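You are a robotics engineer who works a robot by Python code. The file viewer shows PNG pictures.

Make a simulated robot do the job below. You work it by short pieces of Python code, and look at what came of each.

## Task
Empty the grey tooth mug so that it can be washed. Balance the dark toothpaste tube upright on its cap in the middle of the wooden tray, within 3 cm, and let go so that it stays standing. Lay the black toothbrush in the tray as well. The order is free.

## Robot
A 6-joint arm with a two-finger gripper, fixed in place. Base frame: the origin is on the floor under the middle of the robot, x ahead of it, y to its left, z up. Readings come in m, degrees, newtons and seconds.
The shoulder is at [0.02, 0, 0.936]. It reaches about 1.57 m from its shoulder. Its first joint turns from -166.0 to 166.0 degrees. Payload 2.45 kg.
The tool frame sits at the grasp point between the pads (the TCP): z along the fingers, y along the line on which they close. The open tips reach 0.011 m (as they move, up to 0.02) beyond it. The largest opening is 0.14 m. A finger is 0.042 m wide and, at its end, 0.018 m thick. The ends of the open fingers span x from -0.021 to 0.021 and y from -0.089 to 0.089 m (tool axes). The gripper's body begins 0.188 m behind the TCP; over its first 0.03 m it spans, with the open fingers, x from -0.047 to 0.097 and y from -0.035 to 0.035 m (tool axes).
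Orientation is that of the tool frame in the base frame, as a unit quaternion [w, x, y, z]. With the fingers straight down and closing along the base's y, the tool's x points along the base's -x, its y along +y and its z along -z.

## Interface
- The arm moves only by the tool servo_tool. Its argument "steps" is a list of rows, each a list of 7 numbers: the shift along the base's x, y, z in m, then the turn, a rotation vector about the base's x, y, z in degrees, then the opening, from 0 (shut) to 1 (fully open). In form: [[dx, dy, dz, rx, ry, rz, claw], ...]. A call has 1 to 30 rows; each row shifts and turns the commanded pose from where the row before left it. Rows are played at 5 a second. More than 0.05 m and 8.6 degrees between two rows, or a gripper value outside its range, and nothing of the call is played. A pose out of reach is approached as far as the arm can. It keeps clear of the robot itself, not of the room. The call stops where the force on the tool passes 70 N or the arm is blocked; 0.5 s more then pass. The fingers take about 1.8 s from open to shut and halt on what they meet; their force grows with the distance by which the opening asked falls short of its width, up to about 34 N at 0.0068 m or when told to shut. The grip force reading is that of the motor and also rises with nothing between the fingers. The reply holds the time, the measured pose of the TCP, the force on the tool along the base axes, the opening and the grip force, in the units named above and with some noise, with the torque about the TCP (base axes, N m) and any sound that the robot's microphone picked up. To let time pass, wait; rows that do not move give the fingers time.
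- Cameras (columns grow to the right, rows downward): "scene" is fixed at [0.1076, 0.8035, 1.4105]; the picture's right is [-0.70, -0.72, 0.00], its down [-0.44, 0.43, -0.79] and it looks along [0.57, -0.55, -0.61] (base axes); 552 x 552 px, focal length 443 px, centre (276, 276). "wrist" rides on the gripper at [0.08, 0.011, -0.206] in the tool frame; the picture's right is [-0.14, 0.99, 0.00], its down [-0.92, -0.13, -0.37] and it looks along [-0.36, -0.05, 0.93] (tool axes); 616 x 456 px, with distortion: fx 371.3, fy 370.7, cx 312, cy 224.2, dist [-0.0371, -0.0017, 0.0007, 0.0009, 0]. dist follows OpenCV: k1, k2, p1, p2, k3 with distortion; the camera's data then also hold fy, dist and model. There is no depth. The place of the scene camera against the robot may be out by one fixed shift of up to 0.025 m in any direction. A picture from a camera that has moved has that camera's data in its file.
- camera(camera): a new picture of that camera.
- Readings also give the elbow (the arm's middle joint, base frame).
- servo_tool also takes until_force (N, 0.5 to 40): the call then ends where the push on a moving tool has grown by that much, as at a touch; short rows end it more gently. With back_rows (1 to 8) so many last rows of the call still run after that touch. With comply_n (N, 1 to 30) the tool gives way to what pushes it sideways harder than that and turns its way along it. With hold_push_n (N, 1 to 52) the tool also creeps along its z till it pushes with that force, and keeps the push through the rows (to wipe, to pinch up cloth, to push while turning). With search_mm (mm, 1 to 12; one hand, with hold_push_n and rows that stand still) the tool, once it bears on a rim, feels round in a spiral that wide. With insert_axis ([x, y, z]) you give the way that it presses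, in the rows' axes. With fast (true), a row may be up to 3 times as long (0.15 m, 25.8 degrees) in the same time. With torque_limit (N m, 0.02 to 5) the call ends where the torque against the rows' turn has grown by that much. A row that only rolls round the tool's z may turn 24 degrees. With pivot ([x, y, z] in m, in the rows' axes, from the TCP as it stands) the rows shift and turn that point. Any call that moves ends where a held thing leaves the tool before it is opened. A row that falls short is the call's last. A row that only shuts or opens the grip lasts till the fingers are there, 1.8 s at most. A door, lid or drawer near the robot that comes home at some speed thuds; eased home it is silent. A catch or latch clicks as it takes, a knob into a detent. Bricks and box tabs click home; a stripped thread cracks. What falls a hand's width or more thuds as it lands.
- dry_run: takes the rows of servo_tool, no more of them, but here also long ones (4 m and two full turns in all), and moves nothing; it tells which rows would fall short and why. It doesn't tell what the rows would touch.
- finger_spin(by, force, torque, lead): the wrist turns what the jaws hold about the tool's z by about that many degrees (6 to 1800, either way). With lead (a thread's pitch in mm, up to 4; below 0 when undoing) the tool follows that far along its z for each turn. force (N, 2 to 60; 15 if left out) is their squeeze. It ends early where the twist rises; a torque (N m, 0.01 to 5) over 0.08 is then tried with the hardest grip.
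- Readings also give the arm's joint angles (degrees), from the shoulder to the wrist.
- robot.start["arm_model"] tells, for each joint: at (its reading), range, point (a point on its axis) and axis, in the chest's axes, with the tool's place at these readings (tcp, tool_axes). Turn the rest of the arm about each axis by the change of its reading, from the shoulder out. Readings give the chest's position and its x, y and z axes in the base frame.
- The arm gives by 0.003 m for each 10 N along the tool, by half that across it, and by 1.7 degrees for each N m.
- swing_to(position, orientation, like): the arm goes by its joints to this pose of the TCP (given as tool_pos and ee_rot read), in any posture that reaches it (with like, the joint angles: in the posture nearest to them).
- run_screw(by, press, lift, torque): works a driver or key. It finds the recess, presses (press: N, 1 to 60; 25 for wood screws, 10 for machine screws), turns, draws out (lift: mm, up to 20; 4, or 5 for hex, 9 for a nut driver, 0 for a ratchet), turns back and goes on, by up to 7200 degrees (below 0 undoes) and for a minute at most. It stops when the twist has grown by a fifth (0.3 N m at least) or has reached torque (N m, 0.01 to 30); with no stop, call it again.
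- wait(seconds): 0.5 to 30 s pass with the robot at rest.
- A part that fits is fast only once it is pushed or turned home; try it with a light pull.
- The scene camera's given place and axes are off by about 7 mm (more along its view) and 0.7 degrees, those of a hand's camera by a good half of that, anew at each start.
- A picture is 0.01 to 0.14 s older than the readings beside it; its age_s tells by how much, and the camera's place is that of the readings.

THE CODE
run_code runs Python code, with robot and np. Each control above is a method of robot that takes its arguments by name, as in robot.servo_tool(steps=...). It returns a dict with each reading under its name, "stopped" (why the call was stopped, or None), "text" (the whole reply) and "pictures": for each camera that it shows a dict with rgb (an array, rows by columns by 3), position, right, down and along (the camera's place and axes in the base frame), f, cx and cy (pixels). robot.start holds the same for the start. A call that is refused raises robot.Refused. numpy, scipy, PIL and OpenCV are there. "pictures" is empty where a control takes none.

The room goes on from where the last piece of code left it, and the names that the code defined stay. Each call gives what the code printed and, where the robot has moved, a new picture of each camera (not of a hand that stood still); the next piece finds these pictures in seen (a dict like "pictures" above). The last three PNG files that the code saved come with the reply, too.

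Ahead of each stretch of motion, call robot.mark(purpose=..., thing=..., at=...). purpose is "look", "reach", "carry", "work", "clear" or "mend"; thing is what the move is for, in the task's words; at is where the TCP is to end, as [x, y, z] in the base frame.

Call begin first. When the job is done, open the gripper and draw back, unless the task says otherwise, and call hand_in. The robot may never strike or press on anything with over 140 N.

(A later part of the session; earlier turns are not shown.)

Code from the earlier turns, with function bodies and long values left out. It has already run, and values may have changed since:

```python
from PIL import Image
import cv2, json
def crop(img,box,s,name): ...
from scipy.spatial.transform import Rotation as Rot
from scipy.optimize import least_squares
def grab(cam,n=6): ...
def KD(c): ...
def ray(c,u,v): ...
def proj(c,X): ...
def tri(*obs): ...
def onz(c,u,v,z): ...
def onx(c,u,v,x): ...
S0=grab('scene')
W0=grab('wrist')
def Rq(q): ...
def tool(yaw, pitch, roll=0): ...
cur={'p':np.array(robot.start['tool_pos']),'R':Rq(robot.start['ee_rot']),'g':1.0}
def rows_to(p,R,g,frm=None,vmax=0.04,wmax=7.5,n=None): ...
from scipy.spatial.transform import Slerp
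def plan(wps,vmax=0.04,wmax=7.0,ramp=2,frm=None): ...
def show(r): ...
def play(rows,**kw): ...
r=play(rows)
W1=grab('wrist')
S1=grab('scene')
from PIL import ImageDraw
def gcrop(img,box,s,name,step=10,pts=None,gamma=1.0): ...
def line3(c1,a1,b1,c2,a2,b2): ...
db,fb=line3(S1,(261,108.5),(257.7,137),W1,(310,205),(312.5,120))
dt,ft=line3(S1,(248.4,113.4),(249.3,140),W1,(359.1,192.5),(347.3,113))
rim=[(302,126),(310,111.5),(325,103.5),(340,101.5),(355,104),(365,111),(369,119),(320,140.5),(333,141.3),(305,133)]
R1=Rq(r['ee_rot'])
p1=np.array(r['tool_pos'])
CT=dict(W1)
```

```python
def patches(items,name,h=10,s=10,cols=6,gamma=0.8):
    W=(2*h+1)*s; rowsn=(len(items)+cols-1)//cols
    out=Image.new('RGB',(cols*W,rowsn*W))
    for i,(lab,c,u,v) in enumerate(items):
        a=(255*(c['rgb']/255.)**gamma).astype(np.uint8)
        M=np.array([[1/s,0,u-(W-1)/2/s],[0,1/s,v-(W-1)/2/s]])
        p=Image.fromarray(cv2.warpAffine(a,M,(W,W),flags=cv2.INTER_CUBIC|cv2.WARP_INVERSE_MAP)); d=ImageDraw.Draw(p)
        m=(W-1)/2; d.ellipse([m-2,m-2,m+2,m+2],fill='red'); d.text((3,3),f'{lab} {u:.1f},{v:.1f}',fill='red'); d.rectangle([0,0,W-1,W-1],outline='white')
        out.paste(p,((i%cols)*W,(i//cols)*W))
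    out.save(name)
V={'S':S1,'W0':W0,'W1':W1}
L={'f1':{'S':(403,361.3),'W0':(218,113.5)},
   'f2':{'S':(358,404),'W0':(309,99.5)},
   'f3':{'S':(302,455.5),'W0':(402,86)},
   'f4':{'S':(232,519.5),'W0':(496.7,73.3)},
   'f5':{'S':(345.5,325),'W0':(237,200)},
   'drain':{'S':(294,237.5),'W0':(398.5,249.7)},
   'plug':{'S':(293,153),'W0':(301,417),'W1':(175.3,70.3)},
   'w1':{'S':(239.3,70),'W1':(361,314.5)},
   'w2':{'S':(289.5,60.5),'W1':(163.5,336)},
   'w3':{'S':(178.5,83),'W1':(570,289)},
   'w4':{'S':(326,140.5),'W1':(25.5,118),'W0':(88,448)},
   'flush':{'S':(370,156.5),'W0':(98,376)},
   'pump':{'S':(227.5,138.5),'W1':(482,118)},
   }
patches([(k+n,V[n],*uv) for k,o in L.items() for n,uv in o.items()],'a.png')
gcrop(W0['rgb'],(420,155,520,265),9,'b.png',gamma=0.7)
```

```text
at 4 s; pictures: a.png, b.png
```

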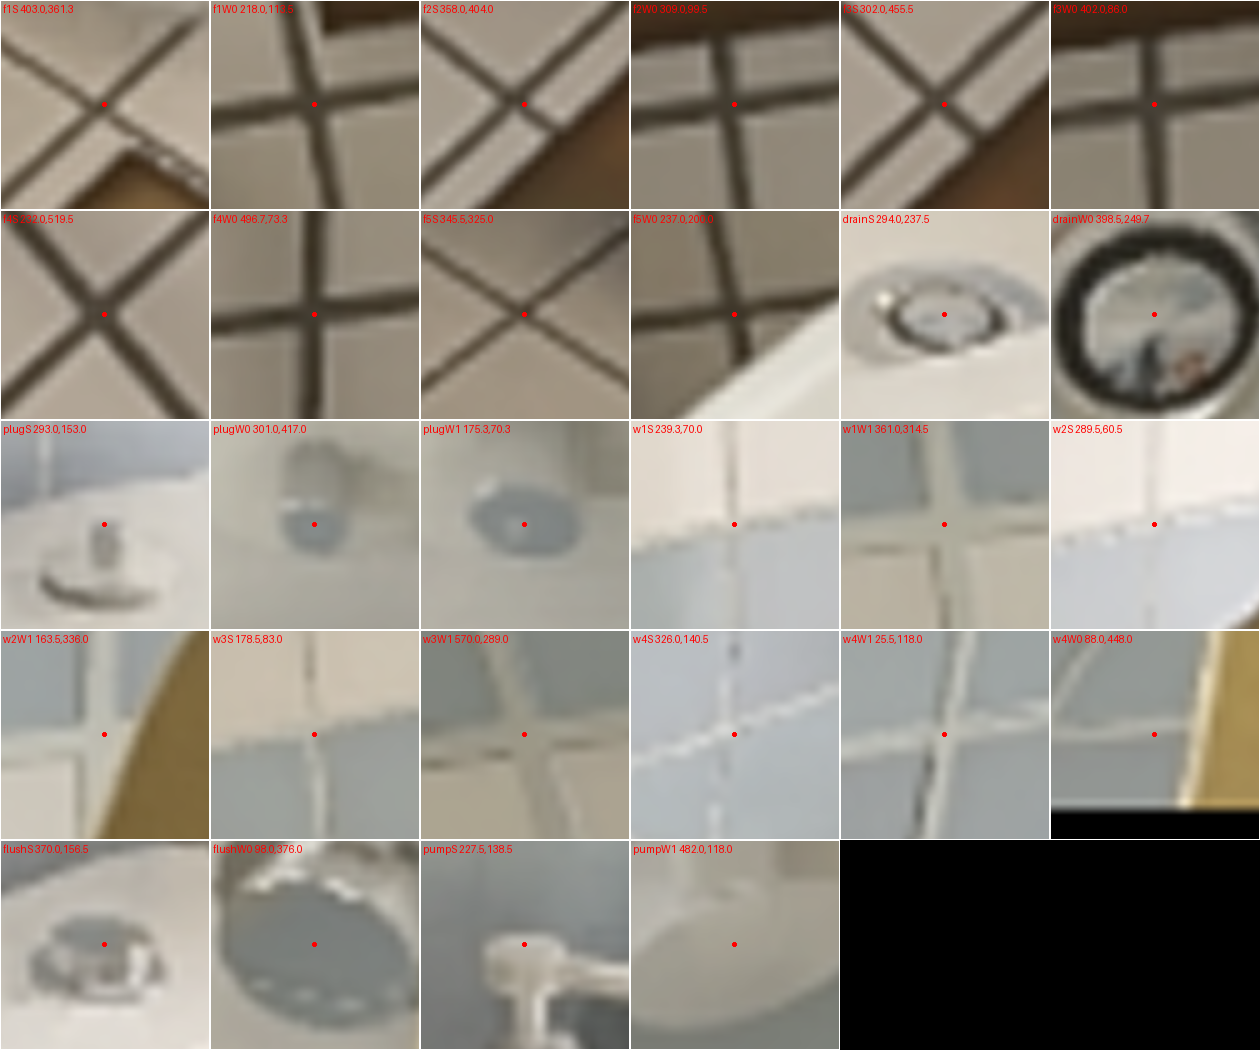

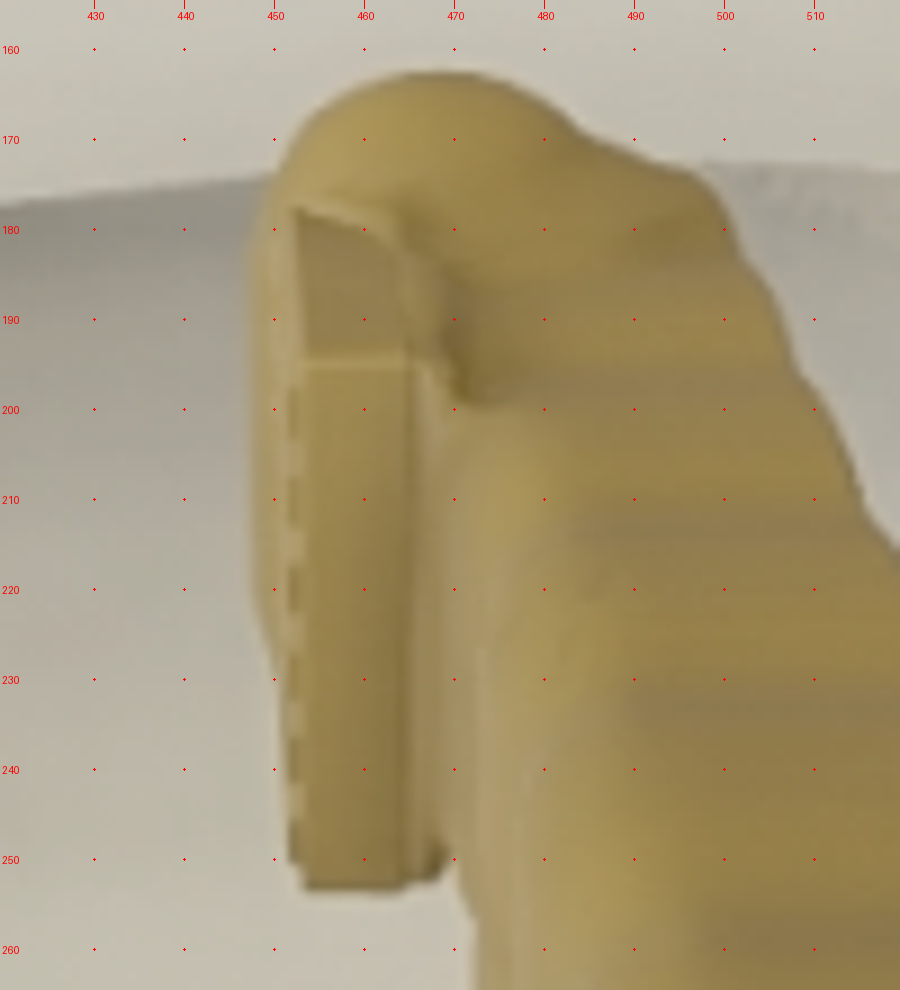

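```python
L={'f1':{'S':(402.5,361.5),'W0':(217.6,113.7)},
   'f2':{'S':(357,403.8),'W0':(308.5,99.8)},
   'f3':{'S':(301.5,455.2),'W0':(401.8,86.2)},
   'f4':{'S':(231.6,519.4),'W0':(496.6,73.2)},
   'f5':{'S':(345.5,325),'W0':(236.8,199.8)},
   'drain':{'S':(294.2,238),'W0':(399,250.6)},
   'plug':{'S':(293,153),'W0':(301,417.3),'W1':(175.3,70.0)},
   'w1':{'S':(239.1,69.9),'W1':(361.3,314.8)},
   'w2':{'S':(289.2,60.2),'W1':(163.2,336.1)},
   'w3':{'S':(178.4,82.7),'W1':(570,289)},
   'w4':{'S':(325.2,139.9),'W1':(25.7,117.6)},
   'flush':{'S':(368.8,155.4),'W0':(98.3,377)},
   'pump':{'S':(227.4,138.6),'W1':(481.7,120)},
   'btop':{'S':(261,108.3),'W1':(310,205)},
   'crL':{'S':(246,115),'W1':(378,186)},
   'crR':{'S':(250.8,111.8),'W1':(340.3,199)},
   }
FP=[((196,211.5),(452.3,177.5),.07),((197.2,230.5),(453.2,194.6),.07),((212,282.5),(452.5,253),.07),
    ((255.7,200.8),(386.5,183),.0348),((257,217.3),(389.3,198.5),.0348),((268,271.5),(392.5,255.5),.0348)]
def corr(c,a):
    B=np.stack([c['right'],c['down'],c['along']],1); B2=B@Rot.from_rotvec(a[3:6]).as_matrix()
    d=dict(c); d['position']=c['position']+B@a[:3]; d['right'],d['down'],d['along']=B2.T; return d
def BA(extra=None,verbose=True):
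    global aS,aW,X
    names=list(L); X0=[tri(*[(V[n],*uv) for n,uv in L[k].items()])[0] for k in names]
    F0=[[.012,w,0] for _,_,w in FP]
    wn=[n for n in V if n!='S']
    def unpack(x):
        i=13+3*len(names); j=i+3*len(FP)
        return x[:6],x[6:12],x[12],dict(zip(names,x[13:i].reshape(-1,3))),x[i:j].reshape(-1,3),dict(zip(wn,x[j:].reshape(-1,6)))
    def res(x):
        s,w,wall,Xs,F,E=unpack(x)
        C={n:(corr(c,s) if n=='S' else corr(c,w+E[n])) for n,c in V.items()}; ct=corr(CT,w)
        o=[s[:3]/.009,s[3:]/np.radians(.6),w[:3]/.004,w[3:]/np.radians(.4)]
        for n in wn:o+=[E[n][:3]/.0005,E[n][3:]/np.radians(.08)]
        for k in names:
            for n,uv in L[k].items(): o.append((proj(C[n],Xs[k])[0]-uv)/.5)
            if k[0]=='f' and k[1].isdigit(): o.append([Xs[k][2]/.002])
            if k[0]=='w' and k[1].isdigit(): o.append([(Xs[k][0]-wall)/.003])
        for (l,r_,h),f in zip(FP,F):
            o+=[(proj(ct,f*[1,-1,1])[0]-l)/1.5,(proj(ct,f)[0]-r_)/1.5,[(f[1]-h)/.003,(f[2]+.005)/.012]]
        if extra:o+=extra(Xs)
        return np.concatenate(o)
    x0=np.concatenate([np.zeros(12),[1.135],np.ravel(X0),np.ravel(F0),np.zeros(6*len(wn))])
    s=least_squares(res,x0,loss='soft_l1',x_scale=.01)
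    aS,aW,wall,X,F,E=unpack(s.x)
    print('cost',s.cost,'scene',aS[:3],np.degrees(aS[3:]),'wrist',aW[:3],np.degrees(aW[3:]),'wall',wall)
    if verbose:
        for k in names: print(k,X[k],[ (proj(corr(V[n],aS if n=='S' else aW+E[n]),X[k])[0]-uv).round(1).tolist() for n,uv in L[k].items()])
        print(F,[(proj(corr(CT,aW),f)[0]-fp[1]).round(1) for f,fp in zip(F,FP)])
BA()
cs=lambda c:corr(c,aS); cw=lambda c:corr(c,aW)
db,fb=line3(cs(S1),(261,108.5),(257.7,137),cw(W1),(310,205),(312.5,120))
print(db,[fb(z) for z in(0.83,.925,.96,1.0)])
dt,ft=line3(cs(S1),(248.4,113.4),(249.3,140),cw(W1),(359.1,192.5),(347.3,113))
print(dt,[ft(z) for z in(0.83,.925,.96,1.0)])
for z in(.91,.915,.92,.925,.93):
    Q=np.array([onz(cw(W1),u,v,z) for u,v in rim])[:,:2]
    s=least_squares(lambda a:np.linalg.norm(Q-a[:2],axis=1)-a[2],[1.08,-.05,.035]);print(z,s.x,onz(cs(S1),252.2,139.5,z))
```

```text
cost 10.126149594642966 scene [0.0076 0.0034 0.0104] [ 0.2936  0.0781 -0.7808] wrist [-0.0071  0.0036  0.0075] [ 0.1973 -0.2837  0.0652] wall 1.1466327214782766
f1 [ 0.6336 -0.4672 -0.    ] [[-0.1, -0.0], [-0.0, -0.1]]
f2 [ 0.6333 -0.1608 -0.0003] [[0.0, -0.1], [0.0, -0.1]]
f3 [ 0.6332  0.1446 -0.0001] [[0.0, -0.0], [0.0, -0.0]]
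f4 [0.6337 0.4506 0.0005] [[0.1, 0.2], [-0.0, 0.2]]
f5 [ 0.9377 -0.4668 -0.0004] [[-0.1, -0.3], [0.0, -0.2]]
drain [ 0.8709 -0.0262  0.6897] [[-0.3, -0.2], [-0.1, -0.2]]
plug [ 1.0763 -0.2262  0.8358] [[0.3, 0.3], [0.1, 0.0], [0.0, 0.1]]
w1 [ 1.1462 -0.0656  1.1024] [[-0.1, 0.1], [-0.0, 0.0]]
w2 [ 1.146  -0.2655  1.1017] [[-0.1, -0.1], [-0.0, -0.0]]
w3 [1.1477 0.1359 1.1017] [[0.1, -0.2], [0.0, -0.1]]
w4 [ 1.1467 -0.4685  0.8019] [[-0.3, -0.1], [-0.1, -0.1]]
flush [ 1.0475 -0.6269  0.7266] [[0.5, 0.2], [0.1, 0.2]]
pump [1.0585 0.0569 0.9593] [[0.1, 0.2], [0.0, 0.1]]
btop [ 1.0941 -0.1004  1.0024] [[-0.1, -0.2], [-0.0, -0.1]]
crL [ 1.0869 -0.0366  0.9958] [[0.1, 0.6], [0.0, 0.1]]
crR [ 1.1066 -0.0715  0.9953] [[-0.0, -0.2], [-0.0, -0.1]]
[[ 0.0152  0.0709 -0.006 ]
 [ 0.0062  0.0707 -0.0102]
 [-0.0284  0.0704 -0.01  ]
 [ 0.0171  0.0358 -0.007 ]
 [ 0.0086  0.0364 -0.0092]
 [-0.0251  0.036  -0.0106]] [array([-1.1,  0.1]), array([0.3, 1.1]), array([ 0.4, -0.1]), array([-0.2,  0.2]), array([-0.1,  0.7]), array([0.3, 0.3])]
[-0.055  -0.1226  0.9909] [array([ 1.1029, -0.0788,  0.83  ]), array([ 1.0977, -0.0906,  0.925 ]), array([ 1.0957, -0.0949,  0.96  ]), array([ 1.0935, -0.0998,  1.    ])]
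[ 0.023  -0.0088  0.9997] [array([ 1.0924, -0.052 ,  0.83  ]), array([ 1.0946, -0.0528,  0.925 ]), array([ 1.0954, -0.0531,  0.96  ]), array([ 1.0963, -0.0535,  1.    ])]
0.91 [ 1.1063 -0.0659  0.0348] [ 1.1096 -0.0774  0.91  ]
0.915 [ 1.0988 -0.0662  0.034 ] [ 1.0994 -0.0686  0.915 ]
0.92 [ 1.0913 -0.0665  0.0332] [ 1.0892 -0.0597  0.92  ]
0.925 [ 1.0838 -0.0669  0.0324] [ 1.079  -0.0509  0.925 ]
0.93 [ 1.0763 -0.0672  0.0316] [ 1.0688 -0.042   0.93  ]
at 4 s; pictures: none, as the robot has not moved
```

```python
AM=robot.start['arm_model']; CP=np.array(robot.start['chest position']); CA=np.array(robot.start['chest axes']).T
def fk(q):
    R=Rot.identity();t=np.zeros(3);pts=[]
    for i in range(7):
        ax=np.array(AM['axis'][i]);pt=np.array(AM['point'][i]); pts.append(CP+CA@(R.apply(pt)+t))
        if not ax.any():continue
        Ri=Rot.from_rotvec(ax/np.linalg.norm(ax)*np.radians(q[i]-AM['at'][i]))
        t=R.apply(pt-Ri.apply(pt))+t;R=R*Ri
    return CP+CA@(R.apply(AM['tcp'])+t),Rot.from_matrix(CA)*R*Rot.from_matrix(np.array(AM['tool_axes']).T),pts
def ik(p,R,q0):
    f=lambda q:(lambda a:np.concatenate([a[0]-p,.3*(a[1]*R.inv()).as_rotvec(),1e-6*(q-q0)]))(fk(q))
    return least_squares(f,q0).x
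def simulate(rows,q,frm=None,every=2):
    f=dict(frm or cur);q=np.array(q,float)
    for i,a in enumerate(rows):
        f={'p':f['p']+a[:3],'R':Rot.from_rotvec(a[3:6],degrees=True)*f['R'],'g':a[6]}; q=ik(f['p'],f['R'],q)
        if i%every==0 or i==len(rows)-1: print(i,f['p'].round(3),q.round(0),'wrist',fk(q)[2][5].round(2))
    return q,f
print(fk(r['joint angles'])[0],r['tool_pos'])
def frame(z,ax):
    # tool z given; closing axis perpendicular to the thing's axis ax (pointing up)
    y=np.cross(ax,z);y/=np.linalg.norm(y);return Rot.from_matrix(np.stack([np.cross(y,z),y,z],1))
zb=tool(40,8).apply([0,0,1]);Rb=frame(zb,db);print(Rb.as_matrix())
gb=fb(.952)
pre=gb-0.06*zb
rows=plan([(pre,Rb,0.18)])
q,f=simulate(rows,r['joint angles'],every=1)
q,f=simulate(plan([(gb+[0,0,.13],Rb,0)],frm=f),q,f)
q,f=simulate(plan([([.75,.55,.75],tool(-37,105),0)],frm=f),q,f)
q,f=simulate(plan([([1.05,.03,1.07],tool(-61,45),0)],frm=f),q,f)
```

```text
[ 0.9845 -0.0851  1.0455] [0.9759, -0.0859, 1.0584]
[[-0.1454 -0.6351  0.7586]
 [-0.0428  0.7701  0.6365]
 [-0.9884  0.06   -0.1392]]
0 [ 0.979 -0.088  1.054] [   8.   19.    0.  113.  108.    9. -114.] wrist [ 0.73 -0.1   1.25]
1 [ 0.988 -0.093  1.043] [  10.   21.    0.  113.  117.   17. -126.] wrist [ 0.73 -0.13  1.23]
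2 [ 1.    -0.101  1.027] [  14.   24.    0.  114.  119.   28. -133.] wrist [ 0.73 -0.17  1.19]
3 [ 1.013 -0.109  1.01 ] [  17.   28.    0.  113.  117.   39. -137.] wrist [ 0.74 -0.22  1.14]
4 [ 1.025 -0.116  0.994] [  19.   32.    0.  111.  115.   50. -139.] wrist [ 0.76 -0.26  1.1 ]
5 [ 1.038 -0.124  0.977] [  21.   37.    0.  108.  111.   59. -141.] wrist [ 0.78 -0.3   1.05]
6 [ 1.046 -0.129  0.966] [  23.   40.    0.  105.  109.   65. -142.] wrist [ 0.8  -0.32  1.02]
7 [ 1.051 -0.132  0.96 ] [  23.   42.    0.  103.  108.   68. -143.] wrist [ 0.81 -0.34  1.  ]
0 [ 1.058 -0.126  0.981] [  22.   41.    0.  102.  108.   67. -141.] wrist [ 0.82 -0.33  1.03]
2 [ 1.089 -0.1    1.062] [  20.   37.    0.   98.  106.   64. -134.] wrist [ 0.85 -0.3   1.11]
3 [ 1.096 -0.094  1.082] [  20.   36.    0.   97.  106.   63. -132.] wrist [ 0.85 -0.3   1.13]
0 [ 1.09  -0.083  1.076] [  19.   35.    0.   99.  106.   61. -131.] wrist [ 0.85 -0.28  1.13]
2 [ 1.06  -0.026  1.047] [  15.   31.    0.  105.  109.   51. -128.] wrist [ 0.81 -0.2   1.14]
4 [1.023 0.042 1.012] [   8.   28.    0.  111.  111.   39. -121.] wrist [ 0.78 -0.11  1.15]
6 [0.987 0.109 0.977] [   2.   26.    0.  114.  109.   26. -109.] wrist [ 0.76 -0.02  1.16]
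8 [0.95  0.177 0.942] [ -6.  25.   0. 114.  95.  16. -83.] wrist [0.75 0.07 1.17]
10 [0.914 0.245 0.907] [-12.  26.   0. 112.  49.  12. -26.] wrist [0.75 0.16 1.17]
12 [0.878 0.313 0.872] [-18.  28.   0. 109.  16.  19.  18.] wrist [0.76 0.24 1.16]
14 [0.841 0.381 0.837] [-23.  31.   0. 105.  10.  29.  36.] wrist [0.77 0.32 1.14]
16 [0.805 0.448 0.802] [-27.  36.   0. 100.  11.  38.  46.] wrist [0.79 0.4  1.12]
18 [0.768 0.516 0.767] [-31.  41.   0.  94.  15.  48.  54.] wrist [0.81 0.47 1.08]
20 [0.75 0.55 0.75] [-32.  43.   0.  91.  18.  52.  57.] wrist [0.82 0.5  1.06]
0 [0.756 0.539 0.757] [-32.  43.   0.  91.  16.  52.  58.] wrist [0.82 0.49 1.07]
2 [0.788 0.485 0.79 ] [-30.  40.   0.  92.   8.  52.  64.] wrist [0.82 0.46 1.11]
4 [0.825 0.42  0.83 ] [-28.  38.  -0.  92.  -1.  53.  71.] wrist [0.83 0.43 1.15]
6 [0.862 0.355 0.87 ] [-26.  36.  -0.  91. -10.  54.  77.] wrist [0.85 0.4  1.19]
8 [0.9  0.29 0.91] [-23.  34.  -0.  90. -19.  56.  83.] wrist [0.86 0.36 1.22]
10 [0.938 0.225 0.95 ] [-21.  33.  -0.  89. -27.  57.  87.] wrist [0.87 0.33 1.25]
12 [0.975 0.16  0.99 ] [-19.  33.  -0.  87. -35.  59.  92.] wrist [0.89 0.3  1.27]
14 [1.013 0.095 1.03 ] [-16.  33.  -0.  84. -43.  60.  95.] wrist [0.91 0.26 1.28]
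16 [1.044 0.041 1.063] [-14.  34.  -0.  82. -49.  62.  98.] wrist [0.94 0.23 1.29]
17 [1.05 0.03 1.07] [-14.  34.  -0.  81. -51.  62.  99.] wrist [0.94 0.23 1.3 ]
at 4 s; pictures: none, as the robot has not moved
```

```python
robot.mark(purpose='reach',thing='black toothbrush',at=(gb-0.005*zb).tolist())
r=play(plan([(pre,Rb,0.18)],wmax=6))
W2=grab('wrist');S2=grab('scene');r2=r
gcrop(W2['rgb'],(200,60,460,320),4,'a.png',step=20,gamma=0.7,pts=proj(cw(W2),[X['btop'],gb,X['crL'],X['crR'],fb(.92)]))
R2=Rq(r['ee_rot']);p2=np.array(r['tool_pos'])
gcrop(S2['rgb'],(235,90,325,170),11,'b.png',pts=proj(cs(S2),p2+R2.apply([[x,.022,z] for x in(-.021,.021) for z in(0,.01,.02)])))
```

```text
time_s: 6.2
tool_pos: [1.051, -0.1317, 0.9586]
ee_rot: [0.608, -0.234, 0.719, 0.242]
force: [0.6, -1.0, -0.8]
wrist_torque: [0.01, 0.02, -0.02]
gripper_width: 0.0269
finger_force: 0.0
joint angles: [22.8, 42.8, 0.0, 102.2, 108.0, 67.5, -142.5]
elbow: [0.4909, -0.1976, 1.4141]
joints allow a turn about the tool's z of: [310.0, -30.0]
chest position: [-0.0098, 0.0001, 0.9381]
chest axes: [[1.0, 0.0, 0.0095], [0.0, 1.0, 0.0], [-0.0095, 0.0, 1.0]]
at 6 s; pictures: scene, wrist, a.png, b.png
```

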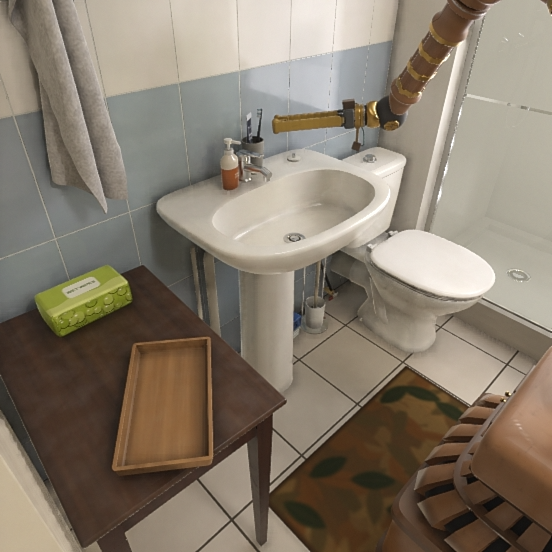

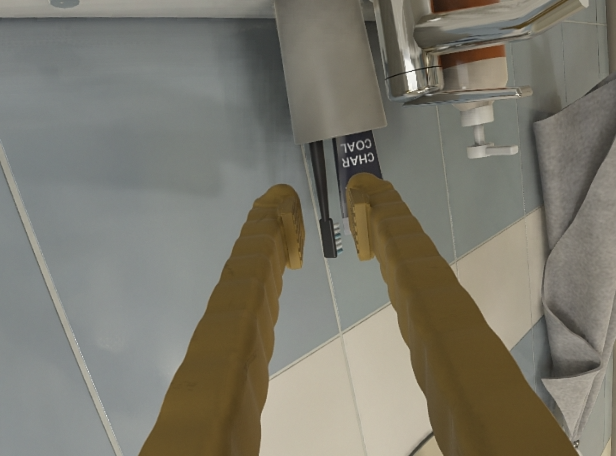

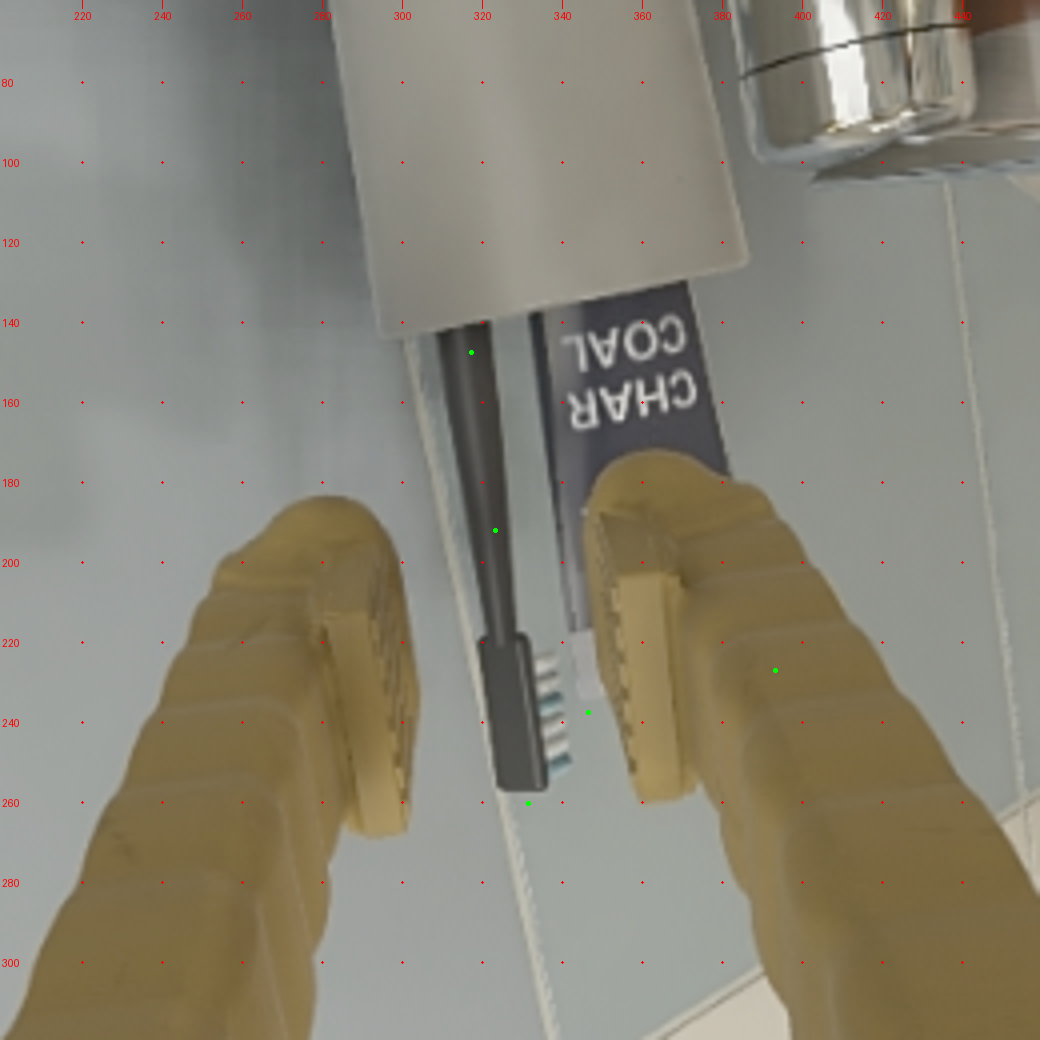

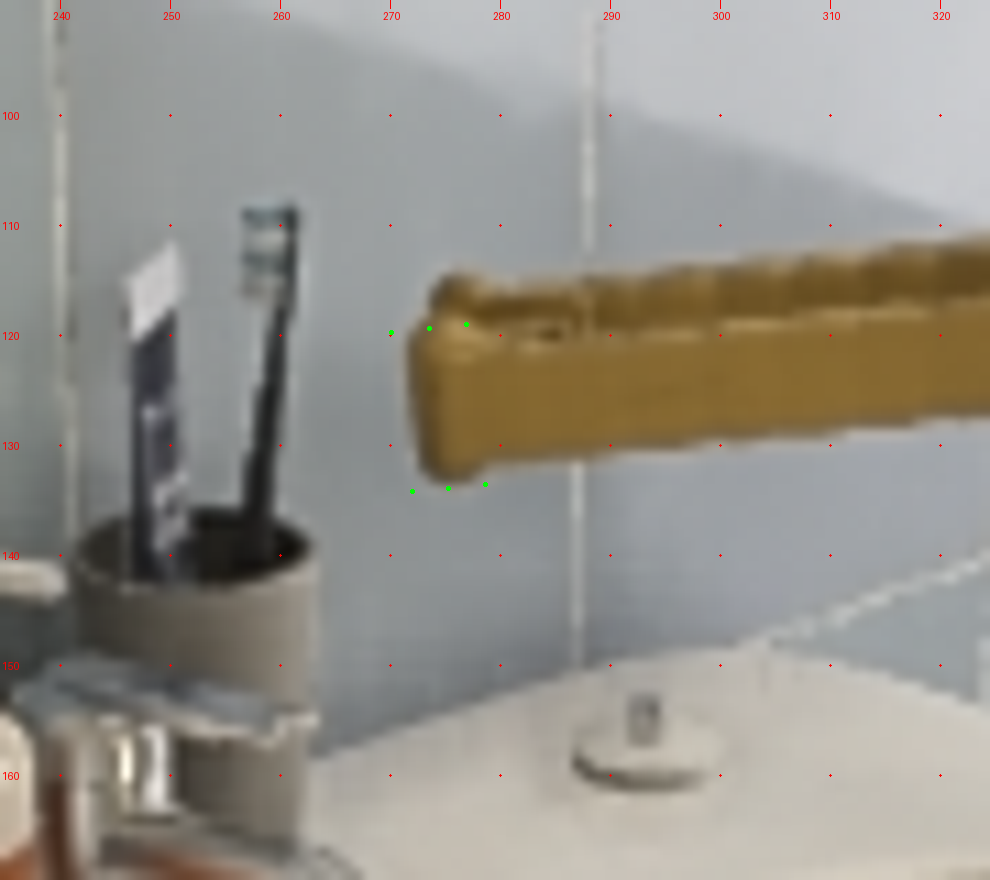

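```python
V['W2']=W2
L['w1']['W2']=(340.3,333.3)
L['btop']['W2']=(330,257.5)
zb2=R2.apply([0,0,1])
d_,f_=line3(cw(W1),(310,205),(312.5,120),cw(W2),(330,257.5),(315.5,142)); print(d_,f_(.952),gb)
g=gb-0.005*zb+[0,0,0.0]
robot.mark(purpose='reach',thing='black toothbrush',at=g.tolist())
rows=plan([(g,Rb,0.18)],vmax=0.015,ramp=1)
r=play(rows+[[0,0,0,0,0,0,0.18],[0,0,0,0,0,0,0.0]])
W3=grab('wrist');S3=grab('scene');r3=r
gcrop(W3['rgb'],(200,60,460,320),4,'a.png',step=20,gamma=0.7)
gcrop(S3['rgb'],(235,90,325,170),11,'b.png')
```

```text
[-0.0435 -0.1239  0.9913] [ 1.0977 -0.0941  0.952 ] [ 1.0962 -0.0939  0.952 ]
time_s: 8.9
tool_pos: [1.0916, -0.0973, 0.9504]
ee_rot: [0.608, -0.234, 0.719, 0.242]
force: [0.1, 0.4, -0.9]
mean force: [-0.21, 0.1, -0.1]
wrist_torque: [0.03, 0.01, 0.01]
gripper_width: 0.0124
finger_force: 30.6
joint angles: [19.7, 44.7, 0.0, 99.0, 110.1, 65.4, -141.8]
elbow: [0.5171, -0.18, 1.4001]
joints allow a turn about the tool's z of: [310.0, -30.0]
chest position: [-0.0098, 0.0001, 0.9381]
chest axes: [[1.0, 0.0, 0.0095], [0.0, 1.0, 0.0], [-0.0095, 0.0, 1.0]]
at 9 s; pictures: scene, wrist, a.png, b.png
```

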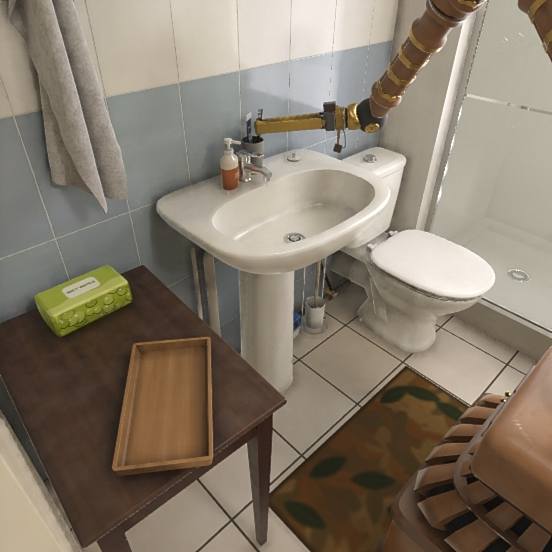

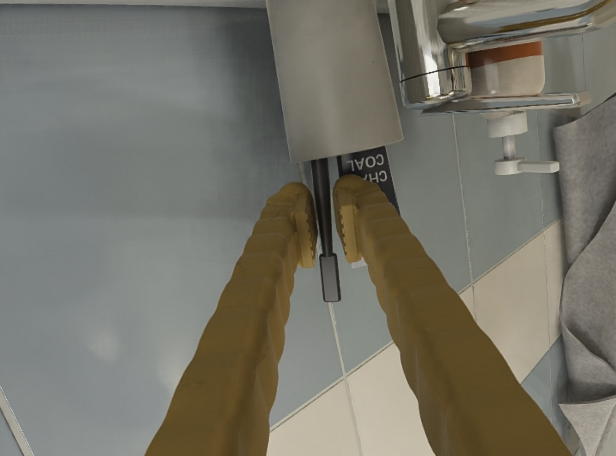

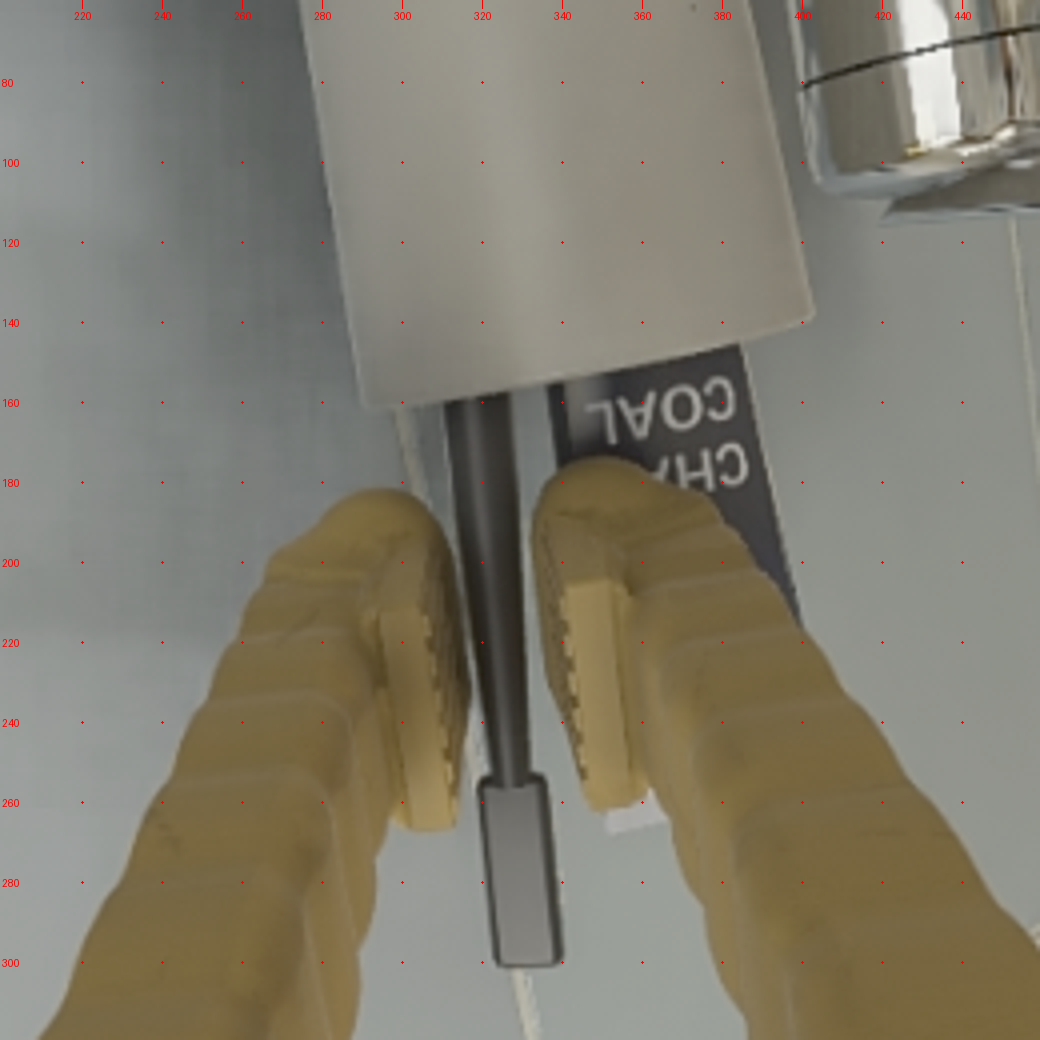

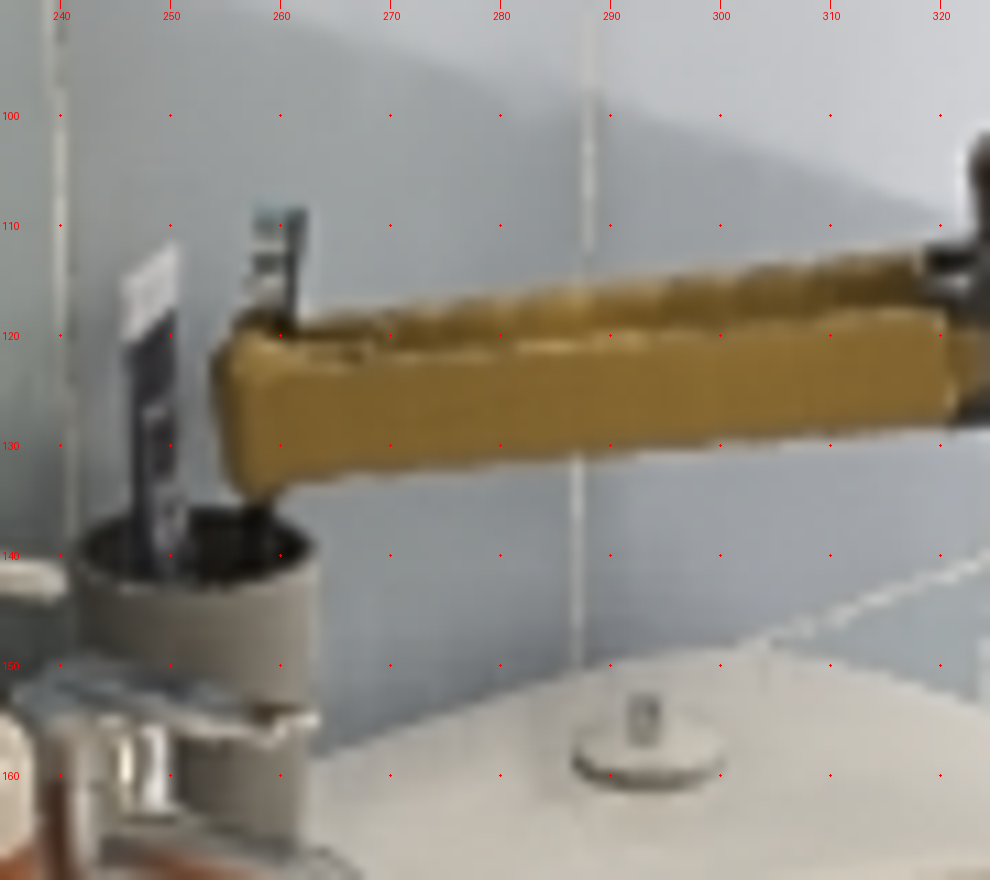

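```python
up=g+np.array([-0.008,-0.012,0.125])
robot.mark(purpose='carry',thing='black toothbrush',at=up.tolist())
r=play(plan([(up,Rb,0.0)],vmax=0.025))
W4=grab('wrist');S4=grab('scene');r4=r
gcrop(S4['rgb'],(225,55,325,170),9,'b.png')
gcrop(S4['rgb'],(100,325,230,485),7,'c.png')
print('leg',onz(cs(S0),261,542,0),onz(cw(W0),488,38,0))
for z in (0.6,0.62,0.64,0.66):
    T=[onz(cs(S0),u,v,z) for u,v in [(133,343),(210.5,336.5),(213,456.5),(112,468)]]
    print(z,'corner',onz(cs(S0),286,401,z),onz(cs(S0),143,265,z),'tray',np.mean(T,0),[round(np.linalg.norm(T[i]-T[(i+1)%4]),3) for i in range(4)],T[1]-T[2])
```

```text
time_s: 10.7
tool_pos: [1.0843, -0.1082, 1.0757]
ee_rot: [0.608, -0.235, 0.719, 0.242]
force: [0.0, 0.8, -0.9]
wrist_torque: [0.02, 0.02, -0.01]
gripper_width: 0.0124
finger_force: 33.6
joint angles: [20.5, 37.4, 0.0, 97.2, 105.2, 63.1, -132.0]
elbow: [0.453, -0.1633, 1.4647]
joints allow a turn about the tool's z of: [300.0, -40.0]
chest position: [-0.0098, 0.0001, 0.9381]
chest axes: [[1.0, 0.0, 0.0095], [0.0, 1.0, 0.0], [-0.0095, 0.0, 1.0]]
leg [0.5264 0.4285 0.    ] [0.5253 0.4212 0.    ]
0.6 corner [0.5184 0.3549 0.6   ] [1.1732 0.3199 0.6   ] tray [0.7121 0.5287 0.6   ] [np.float64(0.19), np.float64(0.327), np.float64(0.19), np.float64(0.327)] [ 0.2636 -0.1939  0.    ]
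0.62 corner [0.5082 0.3659 0.62  ] [1.1466 0.3317 0.62  ] tray [0.697  0.5353 0.62  ] [np.float64(0.185), np.float64(0.319), np.float64(0.185), np.float64(0.319)] [ 0.2571 -0.1891  0.    ]
0.64 corner [0.4979 0.3768 0.64  ] [1.1199 0.3435 0.64  ] tray [0.6819 0.5419 0.64  ] [np.float64(0.181), np.float64(0.311), np.float64(0.18), np.float64(0.311)] [ 0.2505 -0.1842  0.    ]
0.66 corner [0.4876 0.3878 0.66  ] [1.0933 0.3553 0.66  ] tray [0.6668 0.5485 0.66  ] [np.float64(0.176), np.float64(0.303), np.float64(0.175), np.float64(0.303)] [ 0.2439 -0.1794  0.    ]
at 11 s; pictures: scene, wrist, b.png, c.png
```

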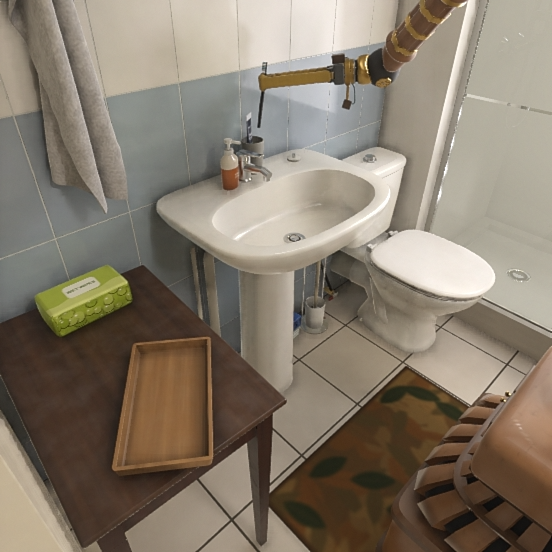

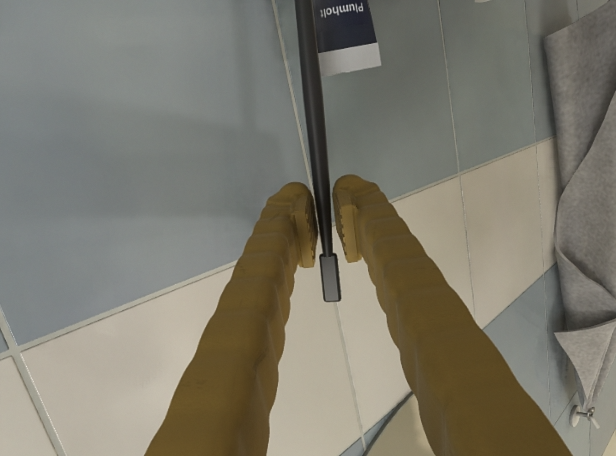

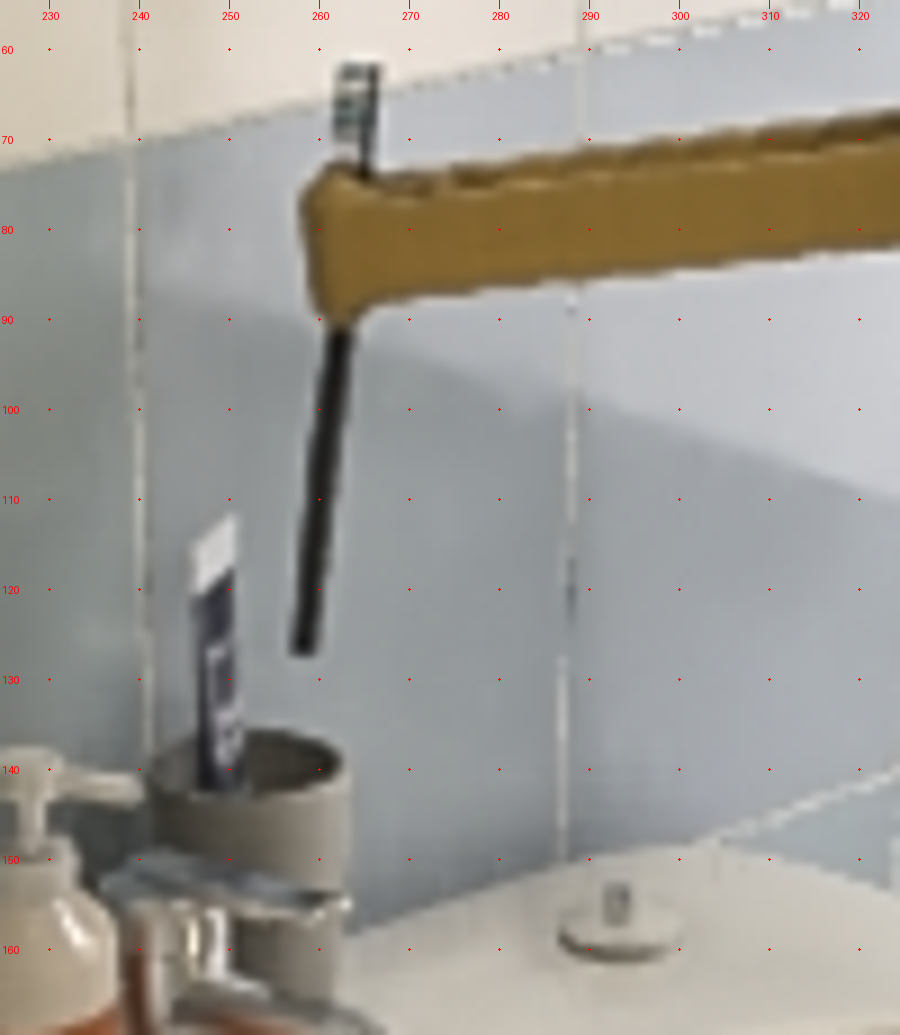

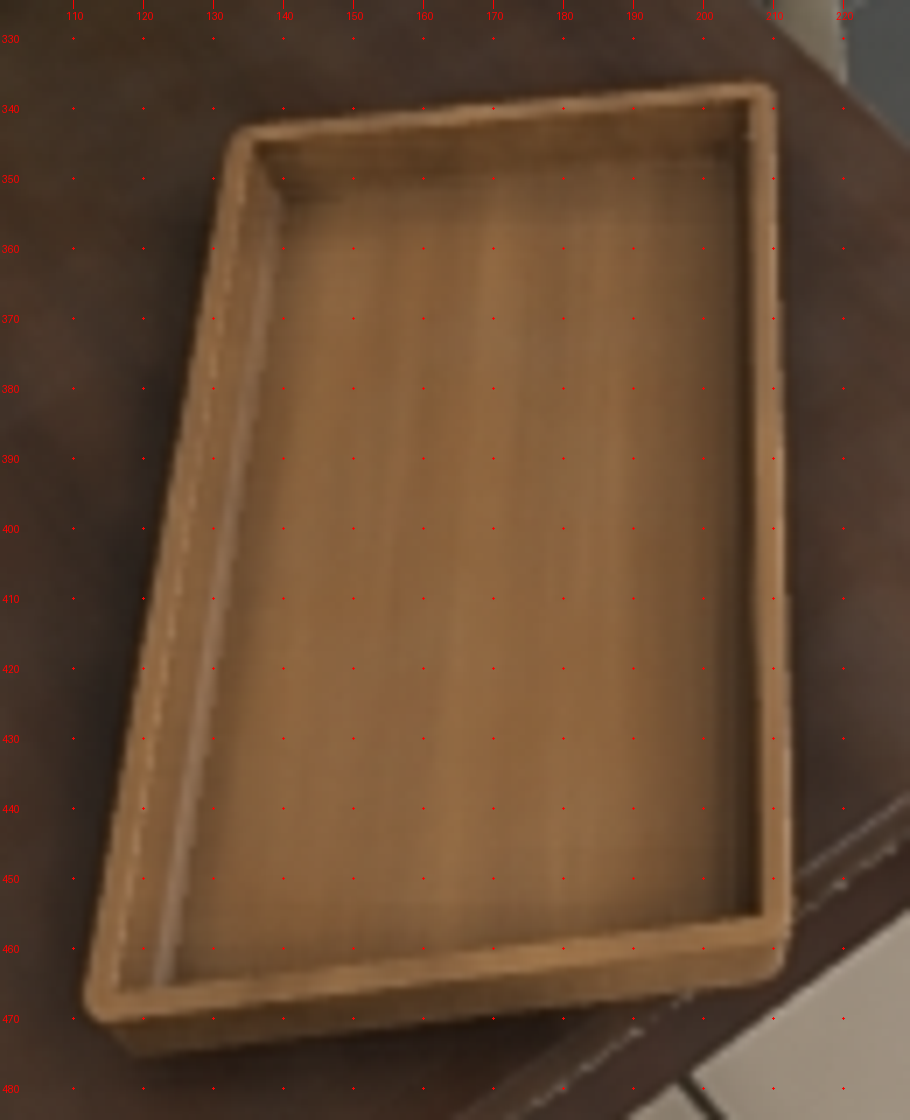

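```python
def pose_from_cam(W):
    B=np.stack([W['right'],W['down'],W['along']],1);Bt=np.stack([CT['right'],CT['down'],CT['along']],1)
    R=Rot.from_matrix(B@Bt.T);return W['position']-R.apply(CT['position']),R
def in_tool(c,u,v,p,R,y=0):
    o,d=ray(c,u,v);o=R.inv().apply(o-p);d=R.inv().apply(d);return o+d*(y-o[1])/d[1]
p4,R4=pose_from_cam(W4)
bt=in_tool(cs(S4),266,61.5,p4,R4);bb=in_tool(cs(S4),258.2,127,p4,R4);print(bt,bb,np.linalg.norm(bt-bb))
hb=(bb-bt)/np.linalg.norm(bb-bt);ang=np.degrees(np.arctan2(hb[2],hb[0]));print(ang)
u_=np.array([.805,-.593,0]);n_=np.array([.593,.805,0]);tc=np.array([.67,.547,.63])
Rl=tool(-27,90+ang-3)
print(Rl.apply(bt),Rl.apply(bb))
ab=tc+0.06*u_-0.038*n_+[0,0,0.12]
sl=Slerp([0,1],Rot.concatenate([Rb,Rl]))
wps=[([0.97,-0.075,1.07],sl(.17),0),([0.76,0.33,0.93],sl(.75),0),(ab,Rl,0)]
rows=plan(wps);print(len(rows))
q,f=simulate(rows,r['joint angles'])
f=dict(cur)
for a in rows:
    f={'p':f['p']+a[:3],'R':Rot.from_rotvec(a[3:6],degrees=True)*f['R']};print((f['p']+f['R'].apply(bb)).round(3),(f['p']+f['R'].apply([.1,.01,-.2])).round(3))
print(robot.dry_run(steps=rows)['text'])
```

```text
[-0.0512  0.     -0.0089] [0.1226 0.     0.0392] 0.18040986789157928
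15.470819761795285
[ 0.0463 -0.0236 -0.0024] [-0.1142  0.0582 -0.0118]
22
0 [ 1.069 -0.106  1.077] [  21.   35.   -0.  100.  105.   62. -131.] wrist [ 0.83 -0.31  1.13]
2 [ 0.998 -0.088  1.073] [  20.   27.   -0.  109.  102.   53. -125.] wrist [ 0.75 -0.27  1.17]
4 [ 0.94  -0.051  1.064] [  17.   21.   -0.  115.   97.   42. -114.] wrist [ 0.7  -0.2   1.21]
6 [0.894 0.009 1.049] [ 10.  16.  -0. 119.  90.  31. -98.] wrist [ 0.67 -0.12  1.24]
8 [0.855 0.087 1.027] [  2.  14.  -0. 120.  72.  21. -70.] wrist [ 0.66 -0.02  1.26]
10 [0.821 0.171 1.   ] [ -8.  14.  -0. 119.  39.  18. -24.] wrist [0.66 0.09 1.26]
12 [0.791 0.253 0.969] [-16.  16.  -0. 116.  14.  24.  12.] wrist [0.67 0.19 1.26]
14 [0.763 0.324 0.934] [-22.  20.  -0. 112.   7.  33.  30.] wrist [0.69 0.27 1.24]
16 [0.737 0.381 0.887] [-26.  25.  -0. 109.   7.  39.  38.] wrist [0.71 0.34 1.2 ]
18 [0.715 0.433 0.823] [-29.  31.  -0. 105.  10.  43.  44.] wrist [0.73 0.4  1.14]
20 [0.699 0.473 0.762] [-31.  37.  -0. 102.  14.  47.  47.] wrist [0.75 0.44 1.08]
21 [0.696 0.481 0.75 ] [-31.  39.  -0. 101.  14.  48.  48.] wrist [0.76 0.45 1.06]
[ 1.077 -0.088  0.95 ] [ 0.892 -0.228  1.013]
[ 1.039 -0.082  0.949] [ 0.855 -0.216  1.026]
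[ 0.986 -0.072  0.946] [ 0.804 -0.195  1.043]
[ 0.942 -0.057  0.944] [ 0.765 -0.17   1.061]
[ 0.906 -0.036  0.941] [ 0.735 -0.14   1.074]
[ 0.872 -0.008  0.937] [ 0.709 -0.104  1.086]
[0.84  0.025 0.933] [ 0.687 -0.062  1.097]
[0.811 0.064 0.928] [ 0.669 -0.015  1.105]
[0.783 0.105 0.922] [0.654 0.035 1.112]
[0.758 0.149 0.915] [0.643 0.086 1.117]
[0.734 0.194 0.908] [0.634 0.138 1.12 ]
[0.712 0.239 0.901] [0.629 0.189 1.121]
[0.691 0.282 0.892] [0.626 0.238 1.12 ]
[0.672 0.323 0.884] [0.625 0.284 1.116]
[0.654 0.36  0.875] [0.626 0.325 1.111]
[0.638 0.393 0.862] [0.627 0.361 1.1  ]
[0.624 0.424 0.844] [0.629 0.395 1.083]
[0.611 0.454 0.821] [0.632 0.428 1.06 ]
[0.599 0.484 0.796] [0.637 0.458 1.032]
[0.59  0.512 0.768] [0.644 0.487 1.001]
[0.584 0.53  0.748] [0.649 0.506 0.978]
[0.582 0.539 0.738] [0.652 0.514 0.967]
every row is in reach
at 11 s; pictures: scene, wrist
```

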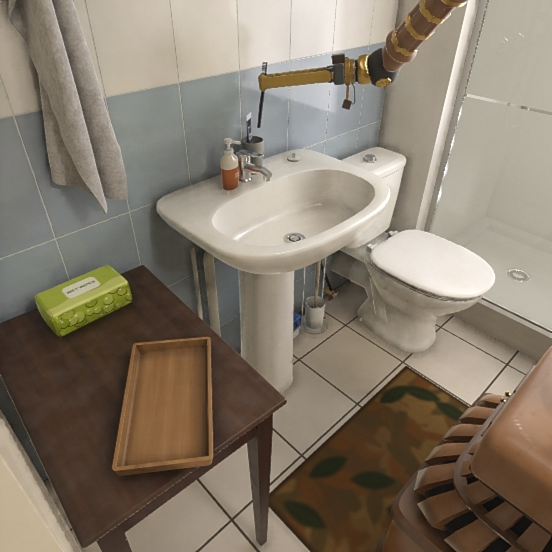

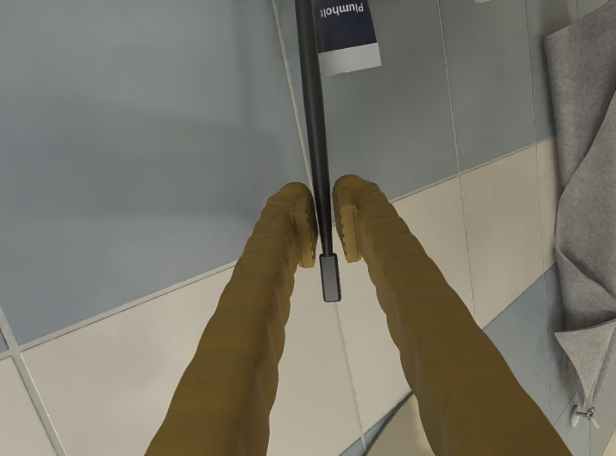

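```python
robot.mark(purpose='carry',thing='black toothbrush',at=ab.tolist())
r=play(rows)
W5=grab('wrist');S5=grab('scene');r5=r
gcrop(W5['rgb'],(0,0,616,456),2,'a.png',step=50,gamma=0.7)
gcrop(S5['rgb'],(100,240,280,485),4,'c.png',step=20,gamma=.7)
```

```text
time_s: 15.9
tool_pos: [0.6944, 0.4816, 0.7469]
ee_rot: [-0.106, 0.232, 0.967, 0.026]
force: [-0.1, 0.2, 0.0]
wrist_torque: [0.03, 0.03, 0.0]
gripper_width: 0.012
finger_force: 33.7
joint angles: [-31.0, 39.7, 0.0, 100.8, 15.0, 47.5, 47.1]
elbow: [0.4325, 0.2473, 1.4437]
joints allow a turn about the tool's z of: [120.0, -220.0]
chest position: [-0.0098, 0.0002, 0.9381]
chest axes: [[1.0, 0.0, 0.0095], [0.0, 1.0, -0.0001], [-0.0095, 0.0001, 1.0]]
at 16 s; pictures: scene, wrist, a.png, c.png
```

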